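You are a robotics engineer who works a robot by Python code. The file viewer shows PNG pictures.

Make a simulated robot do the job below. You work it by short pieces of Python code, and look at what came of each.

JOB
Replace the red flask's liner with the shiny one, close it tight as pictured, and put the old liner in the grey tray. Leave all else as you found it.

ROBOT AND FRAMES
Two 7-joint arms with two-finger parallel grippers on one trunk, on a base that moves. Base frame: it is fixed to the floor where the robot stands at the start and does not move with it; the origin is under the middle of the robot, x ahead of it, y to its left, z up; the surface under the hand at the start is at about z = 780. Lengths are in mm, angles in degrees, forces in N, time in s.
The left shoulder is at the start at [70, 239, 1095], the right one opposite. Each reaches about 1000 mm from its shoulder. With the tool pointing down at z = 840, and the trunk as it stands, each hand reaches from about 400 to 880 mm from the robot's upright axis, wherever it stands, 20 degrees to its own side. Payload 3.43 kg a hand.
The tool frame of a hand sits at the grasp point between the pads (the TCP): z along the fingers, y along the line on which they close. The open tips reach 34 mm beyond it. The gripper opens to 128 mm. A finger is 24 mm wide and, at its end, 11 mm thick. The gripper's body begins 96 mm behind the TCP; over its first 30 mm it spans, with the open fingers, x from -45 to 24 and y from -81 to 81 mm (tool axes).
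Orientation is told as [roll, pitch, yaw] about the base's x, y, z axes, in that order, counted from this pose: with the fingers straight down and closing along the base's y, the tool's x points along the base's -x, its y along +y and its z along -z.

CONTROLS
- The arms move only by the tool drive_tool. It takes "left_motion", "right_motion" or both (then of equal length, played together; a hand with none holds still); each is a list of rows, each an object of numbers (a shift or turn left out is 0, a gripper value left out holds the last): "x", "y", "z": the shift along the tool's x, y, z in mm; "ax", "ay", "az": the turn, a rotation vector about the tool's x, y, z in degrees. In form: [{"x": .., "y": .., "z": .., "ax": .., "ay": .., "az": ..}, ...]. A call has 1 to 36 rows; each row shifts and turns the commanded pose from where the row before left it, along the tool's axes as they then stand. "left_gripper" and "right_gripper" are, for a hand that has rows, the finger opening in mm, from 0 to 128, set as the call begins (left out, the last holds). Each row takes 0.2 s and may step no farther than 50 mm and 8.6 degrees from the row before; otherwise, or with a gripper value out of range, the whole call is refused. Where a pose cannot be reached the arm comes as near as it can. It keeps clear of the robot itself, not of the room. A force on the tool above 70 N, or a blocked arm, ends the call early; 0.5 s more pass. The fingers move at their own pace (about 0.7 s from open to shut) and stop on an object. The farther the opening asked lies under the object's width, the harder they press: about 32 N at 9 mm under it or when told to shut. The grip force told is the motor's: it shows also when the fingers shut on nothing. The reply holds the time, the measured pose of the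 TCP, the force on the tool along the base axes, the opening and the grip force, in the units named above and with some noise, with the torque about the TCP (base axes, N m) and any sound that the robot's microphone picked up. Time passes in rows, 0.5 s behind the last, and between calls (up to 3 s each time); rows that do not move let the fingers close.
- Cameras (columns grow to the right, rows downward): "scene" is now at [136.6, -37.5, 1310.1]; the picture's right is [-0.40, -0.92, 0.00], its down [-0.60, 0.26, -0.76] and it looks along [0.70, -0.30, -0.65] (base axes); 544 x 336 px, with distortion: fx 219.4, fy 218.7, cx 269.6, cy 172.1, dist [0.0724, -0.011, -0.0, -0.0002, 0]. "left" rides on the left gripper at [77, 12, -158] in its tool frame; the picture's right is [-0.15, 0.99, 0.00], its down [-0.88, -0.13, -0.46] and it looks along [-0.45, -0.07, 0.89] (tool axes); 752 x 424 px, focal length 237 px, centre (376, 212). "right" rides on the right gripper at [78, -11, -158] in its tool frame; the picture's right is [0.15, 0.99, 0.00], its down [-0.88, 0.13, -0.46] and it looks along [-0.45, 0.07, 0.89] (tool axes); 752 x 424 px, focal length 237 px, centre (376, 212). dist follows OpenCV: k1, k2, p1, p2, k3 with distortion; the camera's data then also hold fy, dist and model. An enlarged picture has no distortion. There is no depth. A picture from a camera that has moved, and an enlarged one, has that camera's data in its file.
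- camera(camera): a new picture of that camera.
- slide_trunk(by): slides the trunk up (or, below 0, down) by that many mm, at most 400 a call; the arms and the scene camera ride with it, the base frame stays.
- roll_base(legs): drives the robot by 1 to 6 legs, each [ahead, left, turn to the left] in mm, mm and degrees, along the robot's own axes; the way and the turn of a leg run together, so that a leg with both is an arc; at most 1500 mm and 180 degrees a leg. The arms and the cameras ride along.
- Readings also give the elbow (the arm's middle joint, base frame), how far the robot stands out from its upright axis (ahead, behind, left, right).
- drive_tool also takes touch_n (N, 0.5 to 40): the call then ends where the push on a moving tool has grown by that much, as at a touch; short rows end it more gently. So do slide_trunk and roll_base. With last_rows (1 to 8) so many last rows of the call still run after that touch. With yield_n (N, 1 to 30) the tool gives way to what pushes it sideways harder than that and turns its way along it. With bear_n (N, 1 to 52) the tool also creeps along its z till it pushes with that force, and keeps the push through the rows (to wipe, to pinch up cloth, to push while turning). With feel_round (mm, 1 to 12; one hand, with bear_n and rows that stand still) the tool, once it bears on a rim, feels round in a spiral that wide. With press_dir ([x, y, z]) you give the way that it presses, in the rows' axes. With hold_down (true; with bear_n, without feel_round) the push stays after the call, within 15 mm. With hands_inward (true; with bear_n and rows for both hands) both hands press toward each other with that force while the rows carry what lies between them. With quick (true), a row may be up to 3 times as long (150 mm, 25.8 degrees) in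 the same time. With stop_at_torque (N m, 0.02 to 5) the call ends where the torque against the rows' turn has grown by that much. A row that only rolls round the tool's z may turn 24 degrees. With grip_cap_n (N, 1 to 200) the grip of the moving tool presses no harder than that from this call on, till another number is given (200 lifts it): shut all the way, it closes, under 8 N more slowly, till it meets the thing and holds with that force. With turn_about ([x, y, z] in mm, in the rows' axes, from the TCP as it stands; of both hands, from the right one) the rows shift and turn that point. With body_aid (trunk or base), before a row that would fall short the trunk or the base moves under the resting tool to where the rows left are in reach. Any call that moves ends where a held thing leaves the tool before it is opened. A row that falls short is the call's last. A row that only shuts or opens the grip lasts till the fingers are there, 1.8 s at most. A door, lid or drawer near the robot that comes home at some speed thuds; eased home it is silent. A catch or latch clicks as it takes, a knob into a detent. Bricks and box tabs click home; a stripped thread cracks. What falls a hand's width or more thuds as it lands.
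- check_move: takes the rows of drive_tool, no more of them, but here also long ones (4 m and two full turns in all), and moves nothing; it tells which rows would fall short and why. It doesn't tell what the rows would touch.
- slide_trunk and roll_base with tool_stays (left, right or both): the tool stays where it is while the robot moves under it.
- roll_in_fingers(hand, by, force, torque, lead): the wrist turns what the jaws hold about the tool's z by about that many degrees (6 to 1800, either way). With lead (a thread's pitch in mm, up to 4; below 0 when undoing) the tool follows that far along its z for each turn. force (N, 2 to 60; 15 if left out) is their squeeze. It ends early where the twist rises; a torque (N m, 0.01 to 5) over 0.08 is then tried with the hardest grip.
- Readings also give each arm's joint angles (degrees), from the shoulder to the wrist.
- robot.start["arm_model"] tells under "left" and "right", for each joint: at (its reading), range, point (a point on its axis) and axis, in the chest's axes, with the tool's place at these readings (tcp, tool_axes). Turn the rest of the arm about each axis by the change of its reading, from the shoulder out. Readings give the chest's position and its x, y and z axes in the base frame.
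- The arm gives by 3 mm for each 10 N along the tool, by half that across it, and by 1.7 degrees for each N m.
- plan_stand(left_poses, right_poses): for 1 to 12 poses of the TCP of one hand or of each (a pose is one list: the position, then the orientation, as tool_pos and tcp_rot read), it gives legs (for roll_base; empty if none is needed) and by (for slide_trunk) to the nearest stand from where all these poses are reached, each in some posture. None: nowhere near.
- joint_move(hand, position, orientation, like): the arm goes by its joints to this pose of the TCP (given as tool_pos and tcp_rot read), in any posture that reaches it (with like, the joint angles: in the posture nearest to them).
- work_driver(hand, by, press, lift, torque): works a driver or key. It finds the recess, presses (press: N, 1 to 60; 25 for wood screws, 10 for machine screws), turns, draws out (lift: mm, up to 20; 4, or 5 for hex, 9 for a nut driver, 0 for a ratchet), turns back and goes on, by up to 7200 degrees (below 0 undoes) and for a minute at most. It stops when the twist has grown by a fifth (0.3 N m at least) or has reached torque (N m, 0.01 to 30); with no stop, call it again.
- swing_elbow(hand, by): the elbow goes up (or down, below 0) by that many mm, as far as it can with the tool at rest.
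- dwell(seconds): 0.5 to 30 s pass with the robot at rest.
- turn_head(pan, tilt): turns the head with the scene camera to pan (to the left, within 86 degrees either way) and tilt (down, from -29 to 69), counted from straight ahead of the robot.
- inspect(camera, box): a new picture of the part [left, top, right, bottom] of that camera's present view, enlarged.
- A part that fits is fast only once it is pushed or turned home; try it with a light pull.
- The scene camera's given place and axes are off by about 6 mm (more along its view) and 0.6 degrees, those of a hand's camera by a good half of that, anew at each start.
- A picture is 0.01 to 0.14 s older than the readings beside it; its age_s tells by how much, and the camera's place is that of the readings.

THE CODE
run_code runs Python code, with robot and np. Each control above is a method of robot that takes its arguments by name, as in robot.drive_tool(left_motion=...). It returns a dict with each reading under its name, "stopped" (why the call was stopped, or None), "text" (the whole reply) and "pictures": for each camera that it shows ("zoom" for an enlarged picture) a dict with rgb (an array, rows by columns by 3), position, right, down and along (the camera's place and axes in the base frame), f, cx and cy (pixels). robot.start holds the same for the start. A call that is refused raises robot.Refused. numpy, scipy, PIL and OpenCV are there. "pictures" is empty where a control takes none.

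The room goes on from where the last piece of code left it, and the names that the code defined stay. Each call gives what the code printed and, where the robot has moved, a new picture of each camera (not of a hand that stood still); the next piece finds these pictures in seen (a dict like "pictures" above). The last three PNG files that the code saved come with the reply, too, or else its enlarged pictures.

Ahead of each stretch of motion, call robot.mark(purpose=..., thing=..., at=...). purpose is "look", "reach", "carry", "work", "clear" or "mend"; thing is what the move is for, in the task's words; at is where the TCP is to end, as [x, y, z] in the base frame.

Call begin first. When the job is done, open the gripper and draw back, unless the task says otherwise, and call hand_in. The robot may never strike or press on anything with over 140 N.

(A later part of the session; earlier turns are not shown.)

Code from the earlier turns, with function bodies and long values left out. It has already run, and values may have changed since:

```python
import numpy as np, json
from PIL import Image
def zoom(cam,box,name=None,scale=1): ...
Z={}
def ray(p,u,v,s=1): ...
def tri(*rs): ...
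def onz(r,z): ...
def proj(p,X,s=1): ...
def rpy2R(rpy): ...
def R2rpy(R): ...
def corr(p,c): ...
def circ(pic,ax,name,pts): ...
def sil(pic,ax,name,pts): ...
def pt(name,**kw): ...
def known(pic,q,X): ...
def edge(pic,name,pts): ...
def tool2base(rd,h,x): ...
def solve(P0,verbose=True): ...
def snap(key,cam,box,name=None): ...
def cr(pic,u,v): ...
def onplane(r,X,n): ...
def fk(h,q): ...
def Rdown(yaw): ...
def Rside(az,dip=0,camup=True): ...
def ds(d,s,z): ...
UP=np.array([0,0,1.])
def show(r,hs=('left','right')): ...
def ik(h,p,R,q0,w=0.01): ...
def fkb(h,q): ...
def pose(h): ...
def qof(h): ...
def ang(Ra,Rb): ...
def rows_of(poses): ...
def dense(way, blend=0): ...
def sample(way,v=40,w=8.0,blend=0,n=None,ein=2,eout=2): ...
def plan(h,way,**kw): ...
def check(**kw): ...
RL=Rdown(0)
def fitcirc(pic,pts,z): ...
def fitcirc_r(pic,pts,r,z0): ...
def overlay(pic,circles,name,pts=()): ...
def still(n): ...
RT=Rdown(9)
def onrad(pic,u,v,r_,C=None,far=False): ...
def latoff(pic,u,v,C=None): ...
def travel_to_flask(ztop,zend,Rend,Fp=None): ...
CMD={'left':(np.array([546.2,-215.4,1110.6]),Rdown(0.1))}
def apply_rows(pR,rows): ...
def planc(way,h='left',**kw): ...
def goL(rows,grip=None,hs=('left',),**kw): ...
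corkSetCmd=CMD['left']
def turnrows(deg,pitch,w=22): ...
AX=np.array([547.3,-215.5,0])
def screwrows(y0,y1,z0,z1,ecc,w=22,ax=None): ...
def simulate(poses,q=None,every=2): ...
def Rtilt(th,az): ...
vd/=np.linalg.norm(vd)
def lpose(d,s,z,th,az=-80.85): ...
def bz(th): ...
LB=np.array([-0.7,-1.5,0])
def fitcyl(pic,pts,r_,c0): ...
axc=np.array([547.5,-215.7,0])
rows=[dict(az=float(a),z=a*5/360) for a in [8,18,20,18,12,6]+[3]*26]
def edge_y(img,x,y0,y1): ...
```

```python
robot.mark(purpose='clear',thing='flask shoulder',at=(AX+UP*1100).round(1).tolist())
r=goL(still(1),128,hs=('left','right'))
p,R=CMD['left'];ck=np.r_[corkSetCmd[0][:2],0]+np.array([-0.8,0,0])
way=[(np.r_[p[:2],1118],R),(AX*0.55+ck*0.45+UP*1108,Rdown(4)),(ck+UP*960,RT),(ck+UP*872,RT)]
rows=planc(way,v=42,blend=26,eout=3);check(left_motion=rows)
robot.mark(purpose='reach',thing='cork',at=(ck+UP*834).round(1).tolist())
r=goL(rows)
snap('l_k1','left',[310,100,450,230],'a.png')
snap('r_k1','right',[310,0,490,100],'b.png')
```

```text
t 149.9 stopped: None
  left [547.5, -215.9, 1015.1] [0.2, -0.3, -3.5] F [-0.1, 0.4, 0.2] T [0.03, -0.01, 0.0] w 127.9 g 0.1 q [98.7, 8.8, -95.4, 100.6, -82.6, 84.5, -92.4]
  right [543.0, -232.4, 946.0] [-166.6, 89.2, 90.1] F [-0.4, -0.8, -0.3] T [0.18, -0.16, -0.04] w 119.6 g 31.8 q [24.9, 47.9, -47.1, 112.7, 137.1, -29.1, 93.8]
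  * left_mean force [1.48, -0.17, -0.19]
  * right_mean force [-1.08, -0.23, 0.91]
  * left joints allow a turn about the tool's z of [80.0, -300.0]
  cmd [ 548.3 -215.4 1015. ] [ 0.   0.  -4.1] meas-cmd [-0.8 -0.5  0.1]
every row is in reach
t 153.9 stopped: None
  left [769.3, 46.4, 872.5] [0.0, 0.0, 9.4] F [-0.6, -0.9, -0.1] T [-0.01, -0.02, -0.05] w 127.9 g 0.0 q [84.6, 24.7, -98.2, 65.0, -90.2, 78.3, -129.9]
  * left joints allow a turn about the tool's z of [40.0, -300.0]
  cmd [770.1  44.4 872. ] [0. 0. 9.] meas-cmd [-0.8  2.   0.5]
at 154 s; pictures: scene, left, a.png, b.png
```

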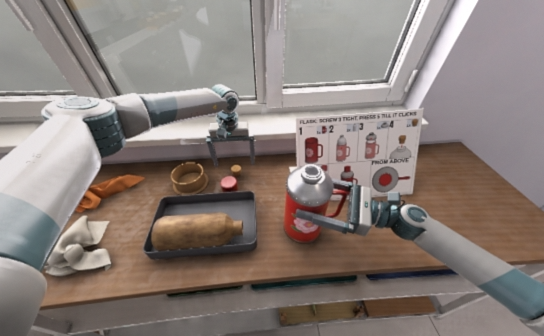

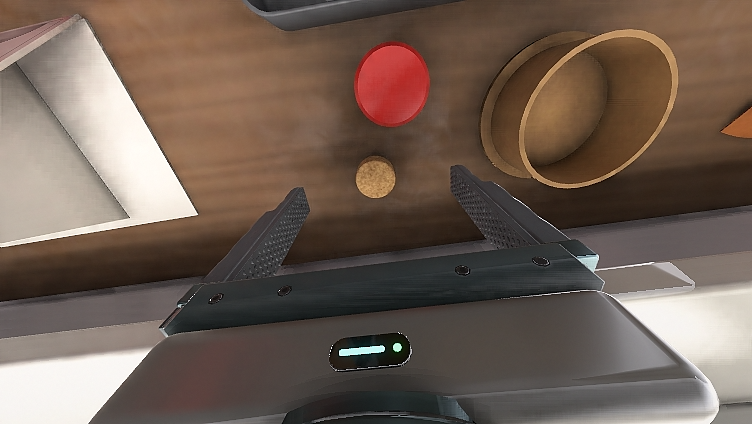

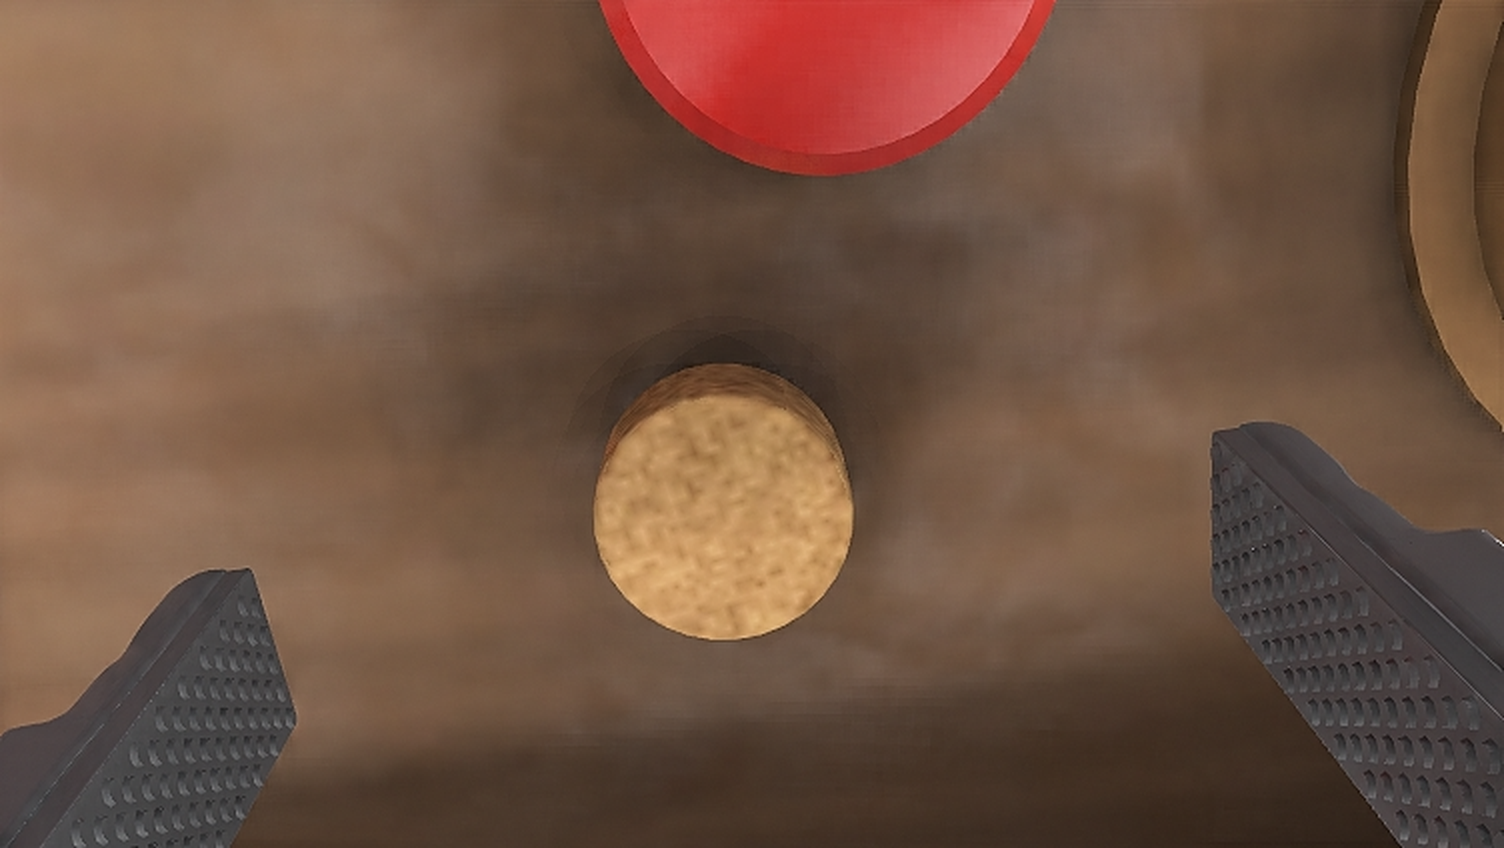

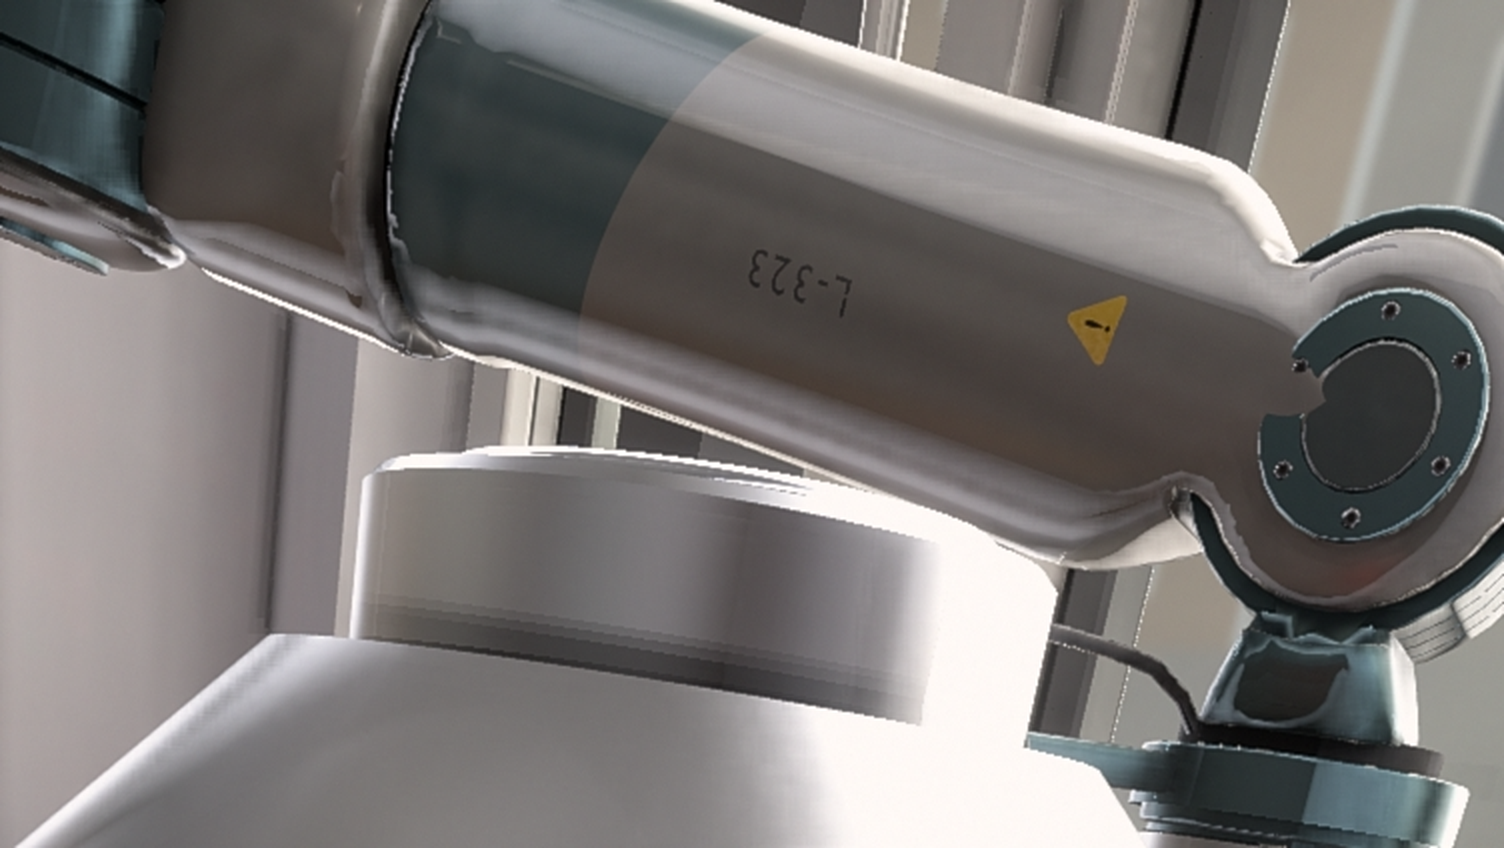

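```python
c,e=fitcirc_r('l_k1',[(594,515),(724,640),(854,510),(632,604),(816,602),(724,393),(633,425)],19.2,820);print(c,e,np.r_[c[:2],0]-RT@LB,pose('left')[0])
c4,e=fitcirc_r('l_c4',[(586,485),(735,622),(885,480),(630,582),(842,580),(735,351)],19.2,1093);print('in hand earlier',c4,e,'tcp [545.4,-215.8,1111.2]')
```

```text
[768.8  44.2 818.8] 0.19 [767.87396646  45.57202839   0.        ] [769.3  46.4 872.5]
in hand earlier [ 546.4 -216.5 1089.6] 0.22 tcp [545.4,-215.8,1111.2]
at 154 s; pictures: none, as the robot has not moved
```

```python
r=goL(planc([(ck+np.array([-0.8,-0.5,835.0]),RT)],n=5),56)
r=goL(still(2),20)
ckPick=pose('left')
snap('l_k2','left',[310,120,450,250],'a.png')
```

```text
t 156.0 stopped: None
  left [769.3, 45.5, 836.7] [0.1, 0.1, 9.4] F [0.2, -0.6, -0.1] T [0.01, 0.0, 0.02] w 55.7 g 0.1 q [81.7, 23.6, -98.7, 62.6, -91.4, 75.8, -130.8]
  * left joints allow a turn about the tool's z of [40.0, -300.0]
  cmd [769.3  43.9 835. ] [0. 0. 9.] meas-cmd [0.  1.6 1.7]
t 156.8 stopped: None
  left [767.7, 44.9, 835.5] [0.1, 0.1, 9.4] F [0.3, 0.0, 0.4] T [-0.02, 0.02, 0.04] w 37.2 g 32.2 q [81.7, 23.6, -98.7, 62.7, -91.4, 75.8, -130.6]
  * left_mean force [0.09, -0.45, -0.14]
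  * right_mean force [0.72, -0.9, 0.18]
  * left joints allow a turn about the tool's z of [40.0, -300.0]
  cmd [769.3  43.9 835. ] [0. 0. 9.] meas-cmd [-1.6  1.   0.5]
at 157 s; pictures: scene, left, a.png
```

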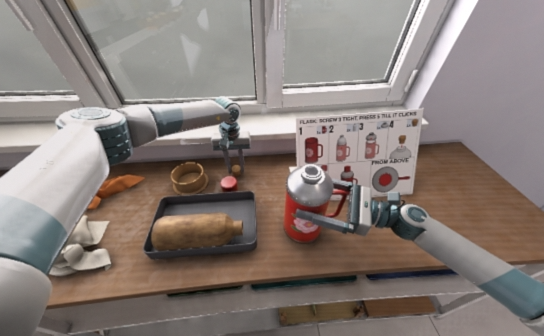

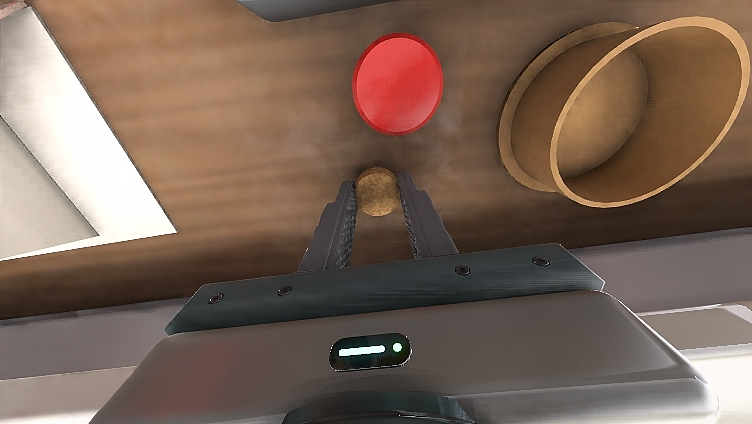

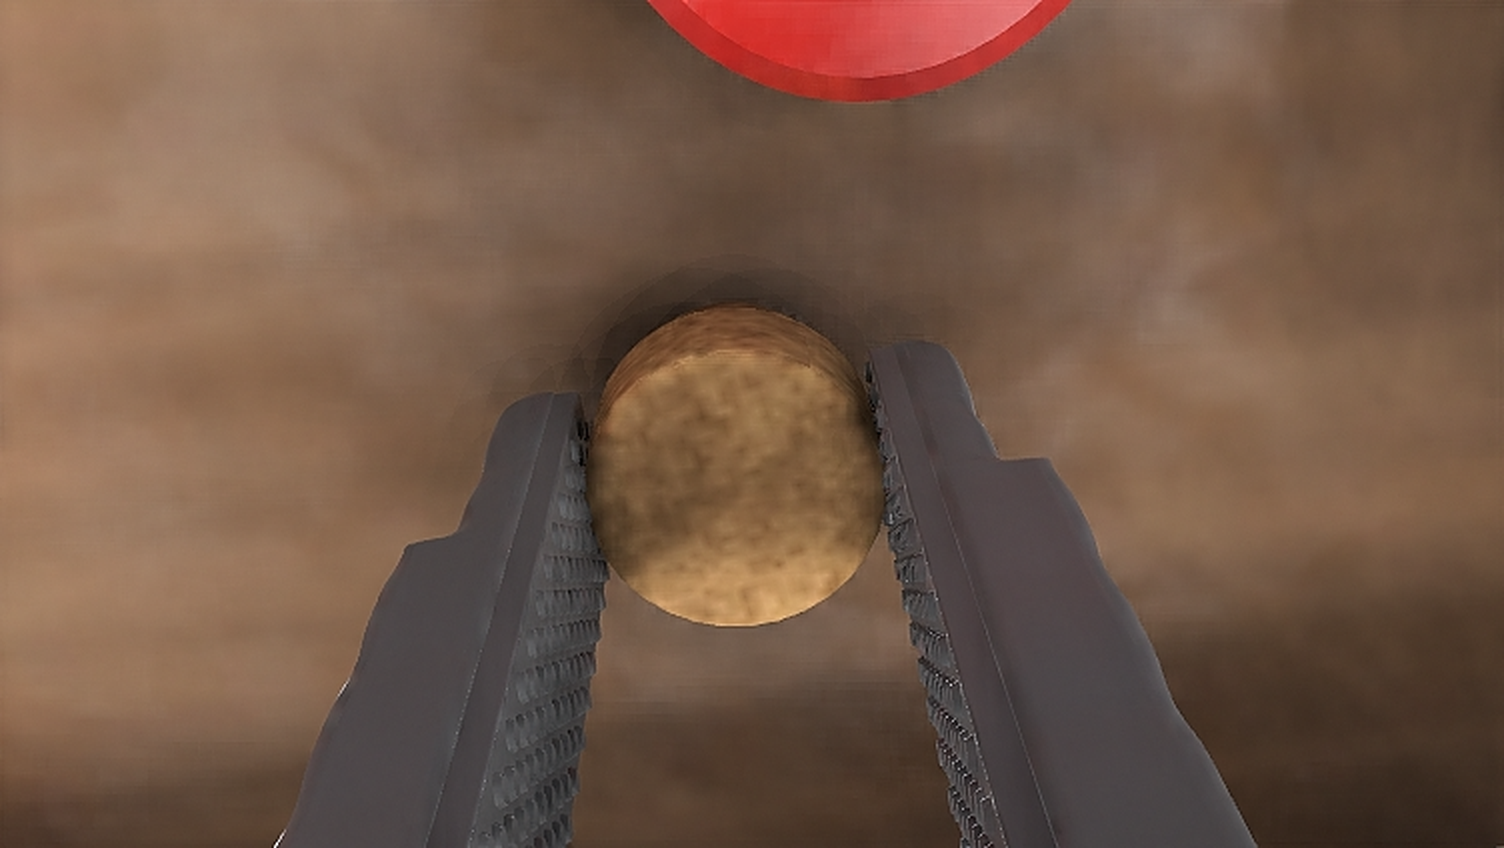

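```python
p,R=CMD['left'];p0=np.r_[p[:2],0];aim=np.array([547.3,-215.6,0])
way=[(p0+UP*960,R),(aim*0.55+p0*0.45+UP*1128,Rdown(4)),(aim+UP*1140,RL),(aim+UP*1107,RL)]
rows=planc(way,v=42,blend=20,eout=3);check(left_motion=rows)
robot.mark(purpose='carry',thing='cork',at=(aim+UP*1078).round(1).tolist())
r=goL(rows+still(1))
snap('r_k3','right',[310,0,490,100],'b.png')
snap('l_k3','left',[310,120,450,250],'a.png')
```

```text
every row is in reach
t 160.5 stopped: None
  left [545.6, -214.1, 1108.4] [0.0, -0.1, 0.3] F [-0.4, -0.2, -0.9] T [0.03, 0.0, -0.01] w 37.2 g 32.5 q [105.8, 9.1, -89.9, 98.2, -74.5, 90.2, -90.4]
  * left joints allow a turn about the tool's z of [80.0, -310.0]
  cmd [ 547.3 -215.6 1107. ] [0. 0. 0.] meas-cmd [-1.7  1.5  1.4]
at 161 s; pictures: scene, left, b.png, a.png
```

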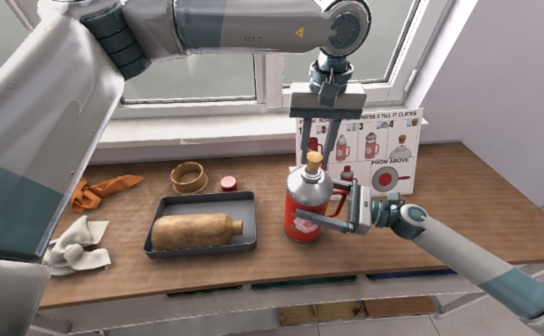

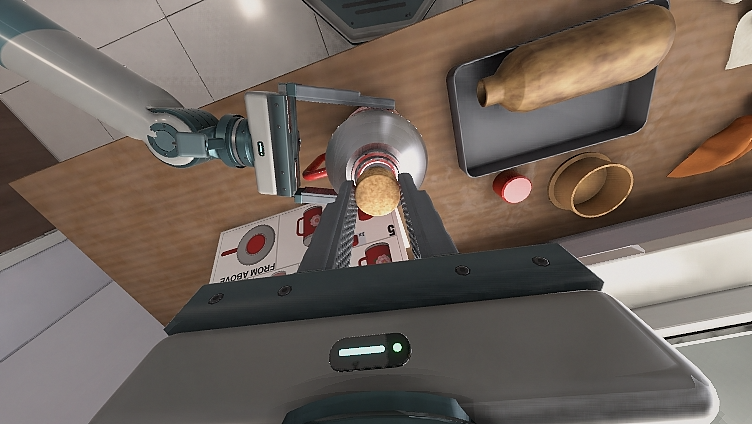

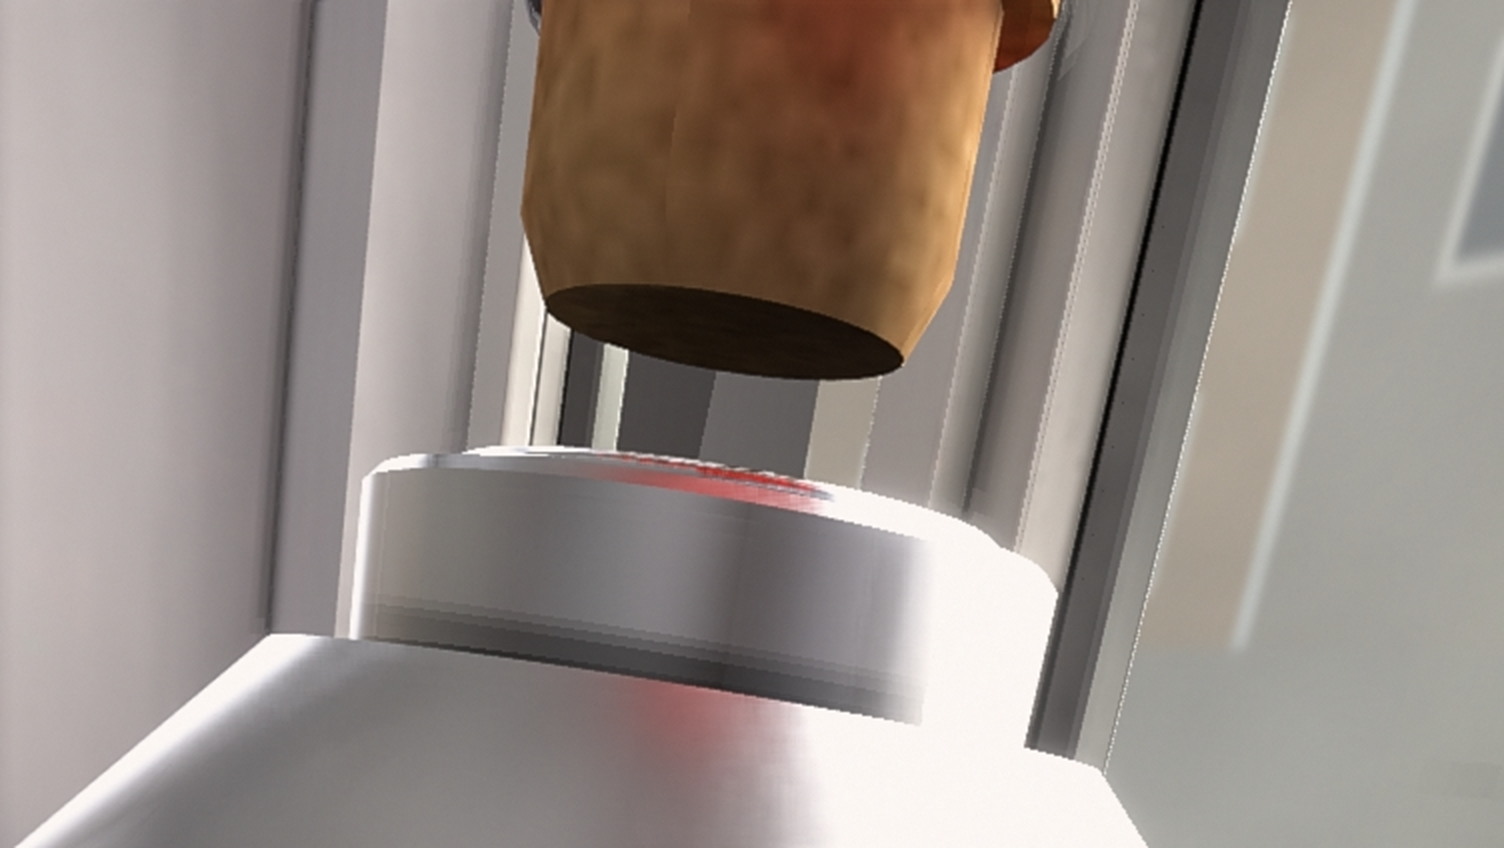

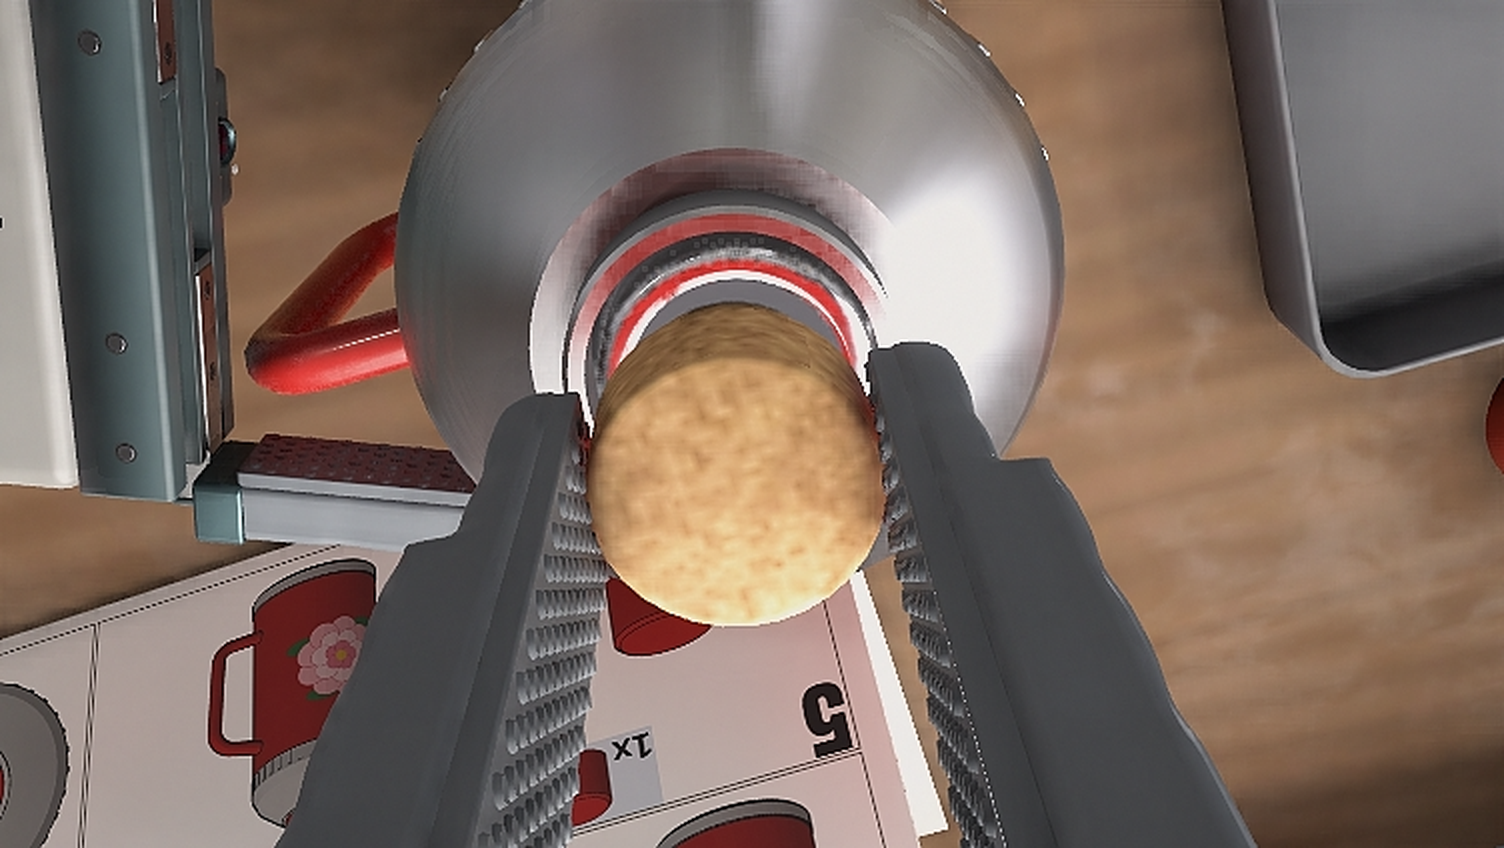

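```python
print((latoff('r_k3',521,212,AX)+latoff('r_k3',953,283,AX))/2,(latoff('r_k3',353,600,AX)+latoff('r_k3',1033,710,AX))/2,onplane(cr('r_k3',724,331),AX,vd))
p,R=CMD['left'];q=p+np.array([1.6,0.0,-4])
rows=rows_of([(p,R),(q,R)]+[(q-UP*4*i,R) for i in range(1,7)]+[(q-UP*(24+2*i),R) for i in range(1,7)])
robot.mark(purpose='work',thing='cork',at=[547.3,-215.4,1076])
r=goL(rows,touch_n=15,hs=('left','right'))
snap('r_k4','right',[310,0,490,100],'b.png')
```

```text
-2.3500000000000005 -0.9000000000000004 [ 545.  -214.8 1054.4]
t 163.4 stopped: stopped in row 12 (left hand): the force on the tool changed by as much as was asked; the commanded pose now lies on the row's line, as far along as the tool got
  left [547.5, -215.6, 1080.2] [0.0, -0.1, 0.3] F [0.1, 1.0, 3.1] T [0.04, -0.04, -0.02] w 37.2 g 32.3 q [104.0, 9.0, -92.1, 99.0, -76.7, 88.0, -90.1]
  right [543.1, -230.9, 946.3] [-166.1, 89.4, 90.4] F [1.6, 0.1, 0.5] T [0.34, -0.39, -0.16] w 119.6 g 31.8 q [24.9, 48.0, -47.2, 112.8, 136.9, -28.9, 93.9]
  * left joints allow a turn about the tool's z of [80.0, -300.0]
  * stopped in row 12 (left hand) the force on the tool changed by as much as was asked; the commanded pose now lies on the row's line, as far along as the tool got
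  cmd [ 548.9 -215.6 1080.2] [0. 0. 0.] meas-cmd [-1.4  0.  -0. ]
at 163 s; pictures: scene, left, b.png
```

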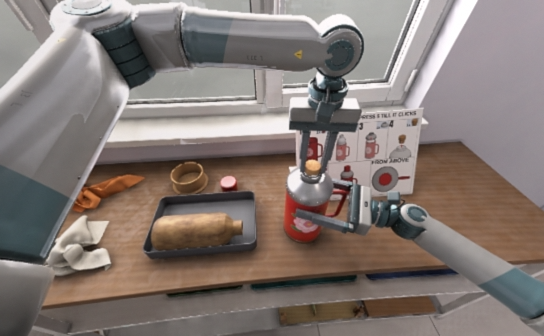

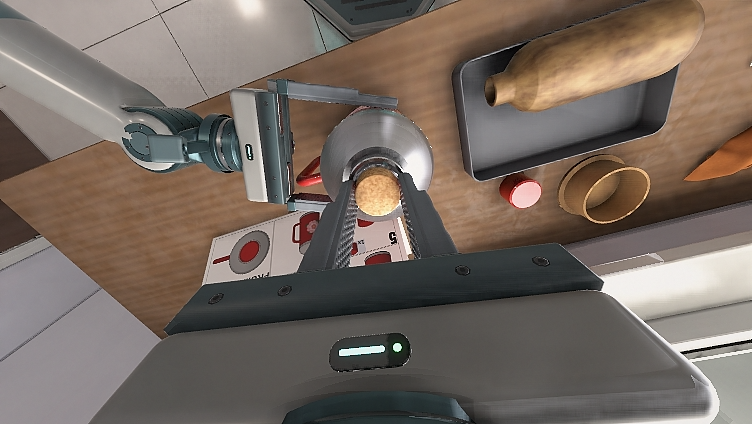

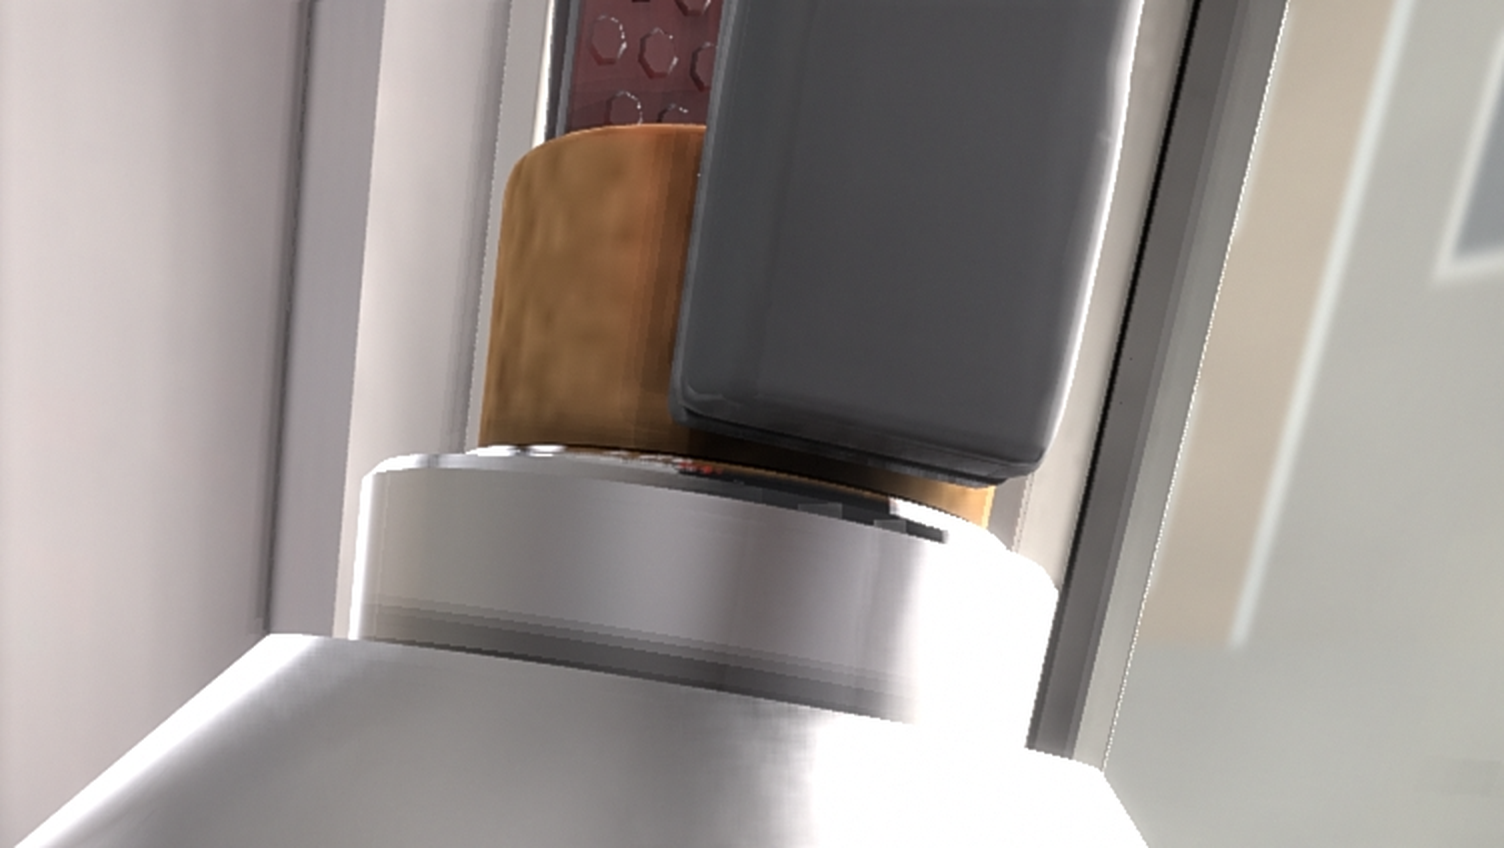

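```python
robot.mark(purpose='clear',thing='cork',at=(AX+UP*1125).round(1).tolist())
r=goL(still(1),76)
p,R=CMD['left'];cp=np.array([689.3,56.0,0])
way=[(np.r_[p[:2],1138],R),(AX*0.55+cp*0.45+UP*1120,Rdown(4)),(cp+UP*940,RT),(cp+UP*820.5,RT)]
rows=planc(way,v=42,blend=24,eout=3);check(left_motion=rows)
robot.mark(purpose='reach',thing='red cap',at=(cp+UP*820).round(1).tolist())
r=goL(rows)
snap('l_m1','left',[310,120,450,250],'a.png')
snap('r_m1','right',[310,0,490,100],'b.png')
```

```text
t 164.6 stopped: None
  left [547.0, -216.1, 1080.2] [0.1, -0.1, 0.3] F [0.1, -0.3, 0.1] T [0.0, 0.04, 0.0] w 76.5 g 0.1 q [104.0, 8.9, -92.1, 99.0, -76.7, 88.0, -90.0]
  * left_mean force [-0.11, 0.1, 0.29]
  * right_mean force [0.93, -0.45, 0.48]
  * left joints allow a turn about the tool's z of [80.0, -300.0]
  cmd [ 548.9 -215.6 1080.2] [0. 0. 0.] meas-cmd [-1.9 -0.5 -0. ]
every row is in reach
t 168.2 stopped: None
  left [689.0, 56.5, 819.6] [0.1, -0.3, 9.2] F [-0.1, -0.4, 0.1] T [0.0, 0.0, -0.03] w 76.5 g 0.0 q [82.1, 33.1, -101.9, 84.7, -95.7, 73.1, -117.4]
  * left joints allow a turn about the tool's z of [50.0, -290.0]
  cmd [689.3  56.  820.5] [0. 0. 9.] meas-cmd [-0.3  0.5 -0.9]
at 168 s; pictures: scene, left, a.png, b.png
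```

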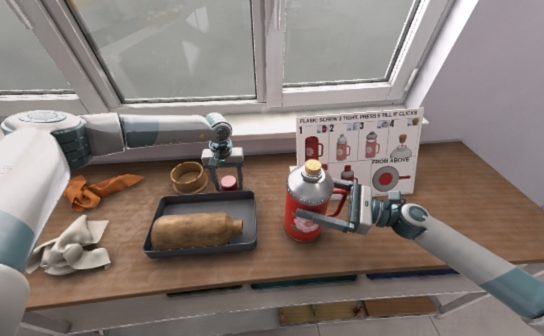

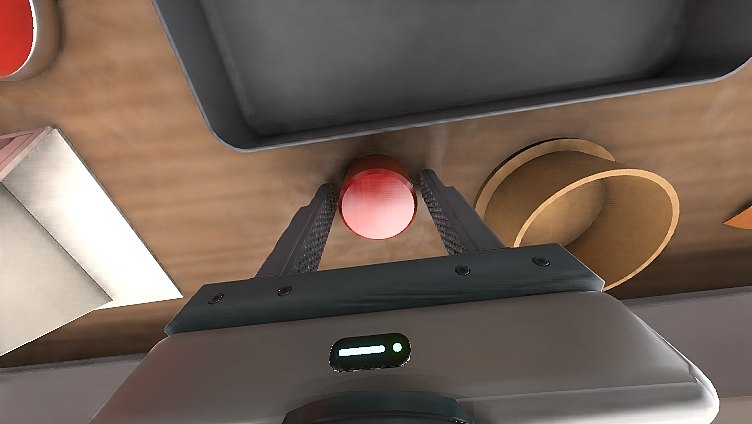

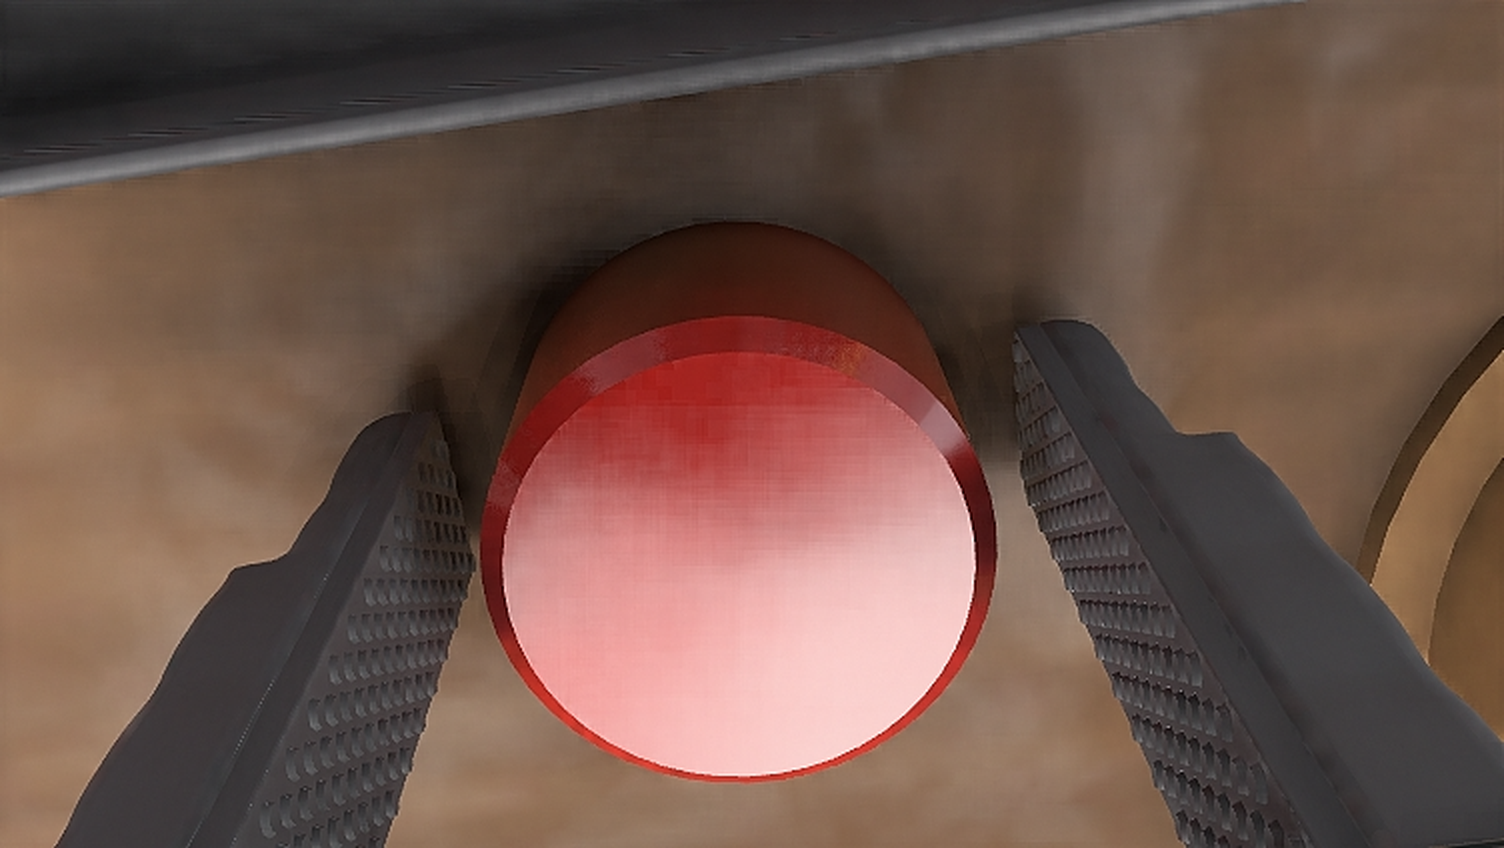

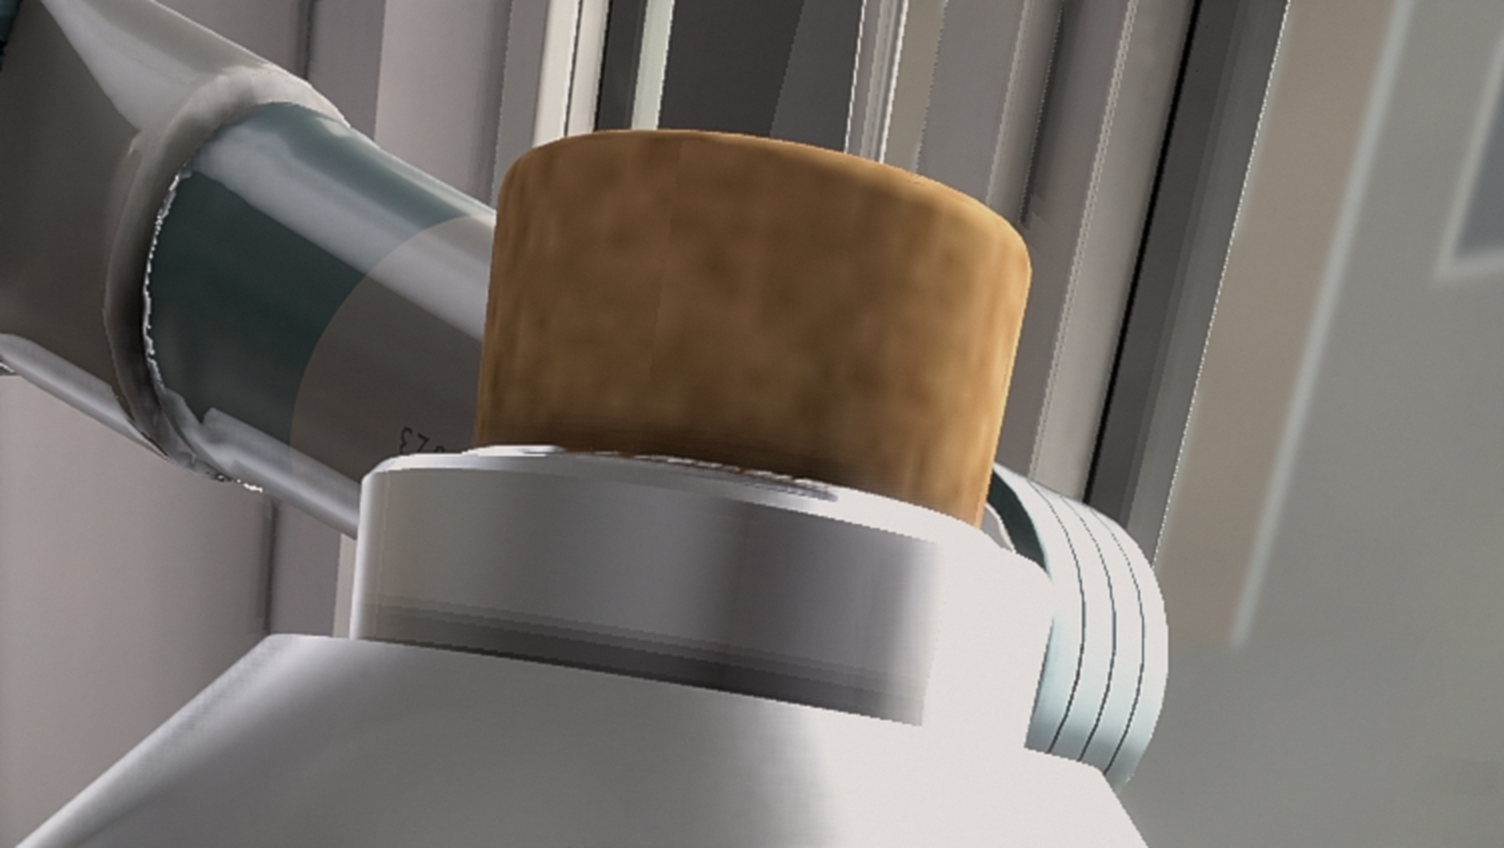

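```python
r=goL(still(2),40)
p,R=CMD['left'];p0=np.r_[p[:2],0];aim=np.array([548.0,-215.8,0])
way=[(p0+UP*940,R),(aim*0.55+p0*0.45+UP*1128,Rdown(4)),(aim+UP*1142,RL),(aim+UP*1086,RL)]
rows=planc(way,v=42,blend=20,eout=3);check(left_motion=rows)
robot.mark(purpose='carry',thing='red cap',at=(aim+UP*1070).round(1).tolist())
r=goL(rows+still(1))
snap('r_m2','right',[310,0,490,100],'b.png')
snap('l_m2','left',[310,120,450,250],'a.png')
```

```text
t 168.9 stopped: None
  left [689.0, 57.0, 819.4] [0.2, -0.3, 9.2] F [0.1, 0.6, 1.0] T [0.03, 0.01, -0.03] w 58.8 g 32.0 q [82.1, 33.1, -101.9, 84.7, -95.7, 73.1, -117.5]
  * left_mean force [-0.18, 0.47, -0.19]
  * right_mean force [0.53, -1.44, 0.17]
  * left joints allow a turn about the tool's z of [50.0, -290.0]
  cmd [689.3  56.  820.5] [0. 0. 9.] meas-cmd [-0.3  1.  -1.1]
every row is in reach
t 173.1 stopped: None
  left [546.5, -214.3, 1086.2] [0.0, 0.0, 0.2] F [0.2, 0.5, -1.0] T [0.0, -0.05, 0.03] w 58.8 g 32.2 q [104.1, 9.2, -91.7, 99.1, -76.4, 88.4, -90.1]
  * left joints allow a turn about the tool's z of [80.0, -300.0]
  cmd [ 548.  -215.8 1086. ] [ 0.  0. -0.] meas-cmd [-1.5  1.5  0.2]
at 173 s; pictures: scene, left, b.png, a.png
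```

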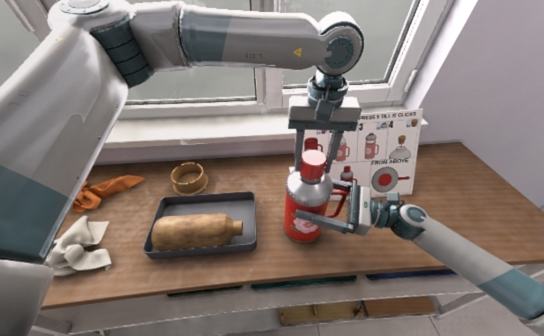

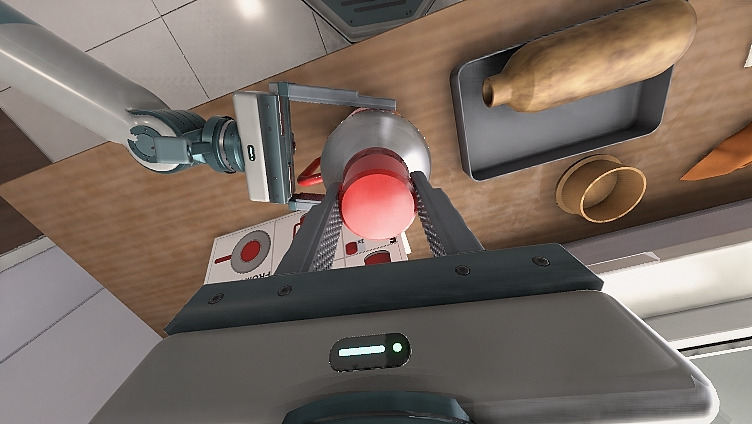

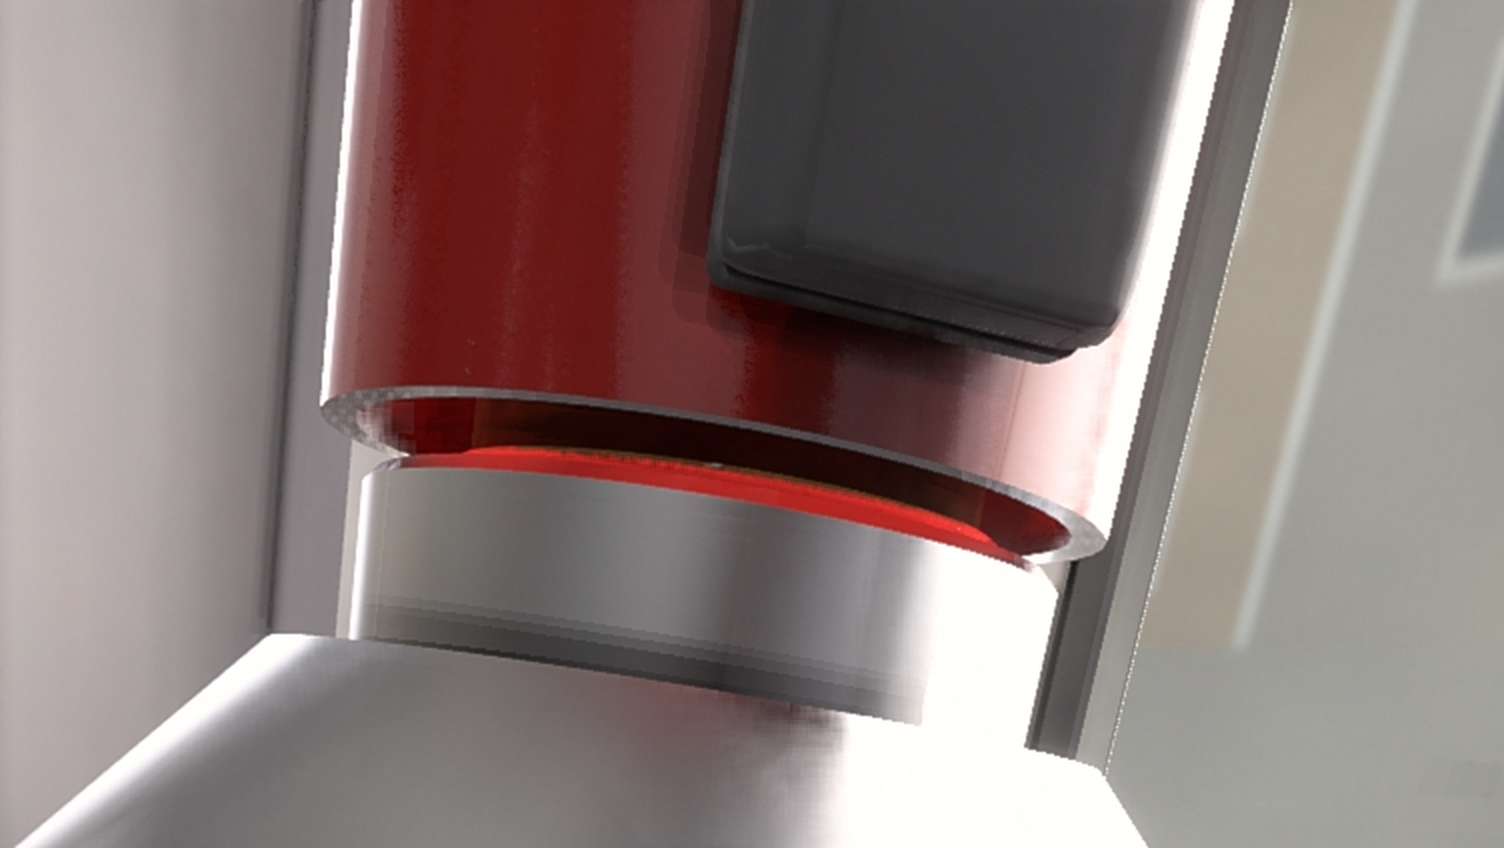

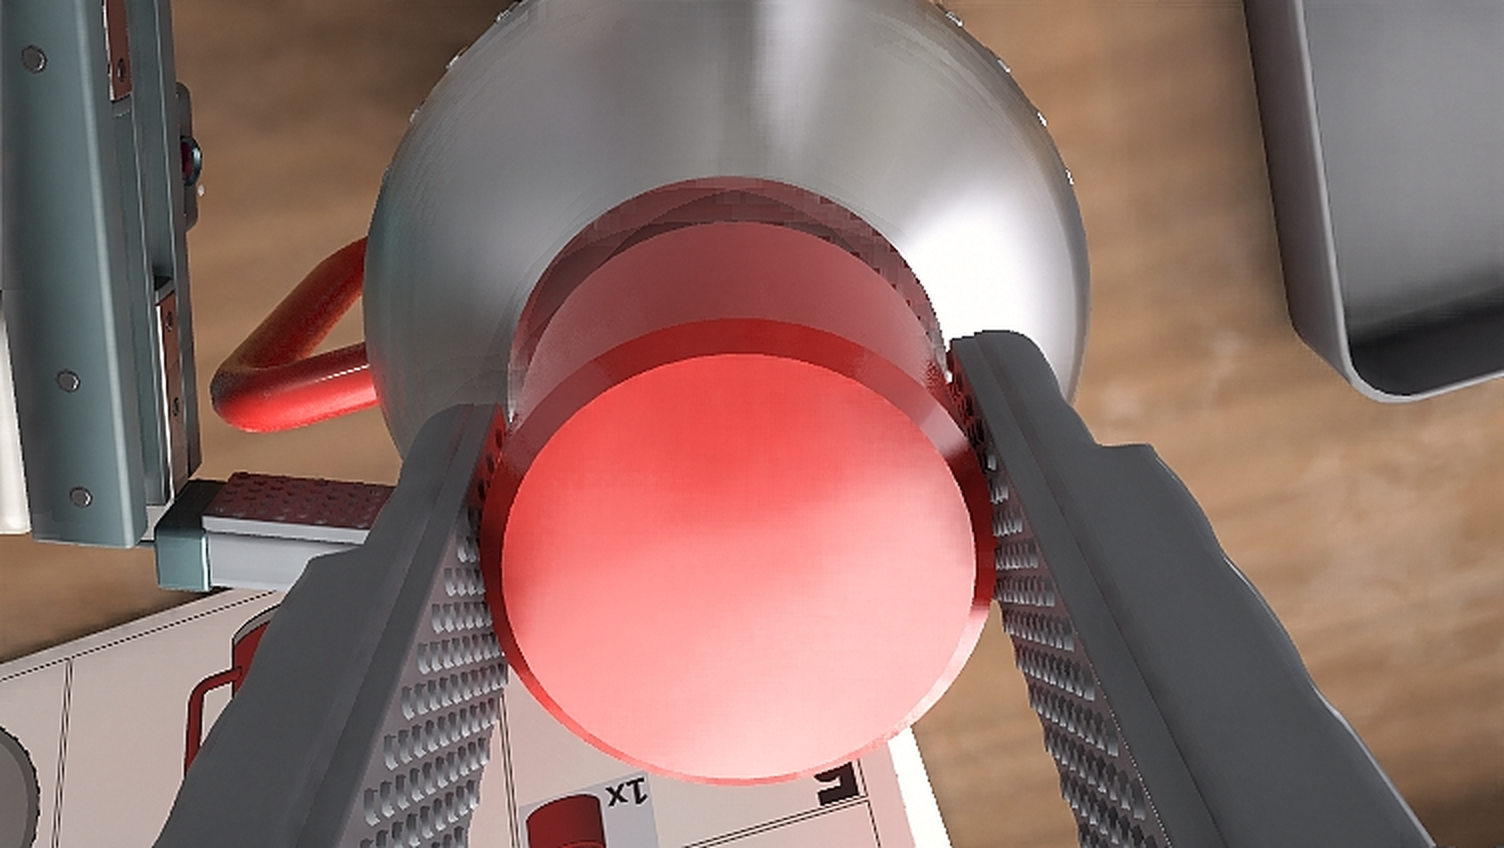

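```python
print('cap',fitcyl('r_m2',[(321,400),(352,10),(1110,535),(1229,10)],29.75,AX),'collar',fitcyl('r_m2',[(353,600),(1033,710)],26.4,AX),'inner',latoff('r_m2',360,415,AX),latoff('r_m2',1070,535,AX),'outer',latoff('r_m2',321,405,AX),latoff('r_m2',1108,540,AX))
print('z',onrad('r_m2',720,411,29.7,AX))
print('left: cap bottom',fitcirc('l_m2',[(735,221),(560,315),(620,257),(850,255),(915,315)],1045.5),'ledge',fitcirc('l_m2',[(730,176),(520,335),(590,226),(860,220),(938,325)],1029),'band',fitcirc('l_m2',[(364,290),(1090,270),(385,175),(385,410),(1075,390)],997))
```

```text
cap [ 546.  -214.5] collar [ 545.9 -216.4] inner -28.3 25.4 outer -31.1 28.2
z [ 536.9 -243.3 1045.1]
left: cap bottom (array([ 546.7, -214.8,   29.1]), np.float64(0.19)) ledge (array([ 547.2, -215.7,   32.2]), np.float64(0.22)) band (array([ 546.5, -215.6,   60.5]), np.float64(0.1))
at 173 s; pictures: none, as the robot has not moved
```

```python
p,R=CMD['left'];q=p+np.array([0.2,-1.0,-2])
rows=rows_of([(p,R),(q,R)]+[(q-UP*2.5*i,R) for i in range(1,12)])
robot.mark(purpose='work',thing='red cap',at=[547.3,-215.4,1069])
r=goL(rows,touch_n=30,hs=('left','right'))
snap('r_m3','right',[310,0,490,100],'b.png')
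```

```text
t 176.3 stopped: stopped in row 12 (left hand): the force on the tool changed by as much as was asked; the commanded pose now lies on the row's line, as far along as the tool got
  left [547.0, -216.0, 1070.7] [0.1, -0.1, 0.2] F [-1.2, 2.2, 2.5] T [0.04, -0.03, 0.01] w 58.8 g 31.8 q [102.8, 8.7, -92.4, 99.0, -77.8, 87.8, -89.9]
  right [545.1, -232.9, 945.8] [-158.3, 89.2, 98.3] F [-0.5, 1.0, 3.5] T [0.04, -0.01, -0.01] w 119.6 g 31.4 q [24.6, 47.7, -46.9, 112.1, 137.3, -29.5, 93.4]
  * left joints allow a turn about the tool's z of [80.0, -300.0]
  * heard snap
  * stopped in row 12 (left hand) the force on the tool changed by as much as was asked; the commanded pose now lies on the row's line, as far along as the tool got
  cmd [ 548.2 -216.8 1070.8] [ 0.  0. -0.] meas-cmd [-1.2  0.8 -0.1]
at 176 s; pictures: scene, right, left, b.png
```

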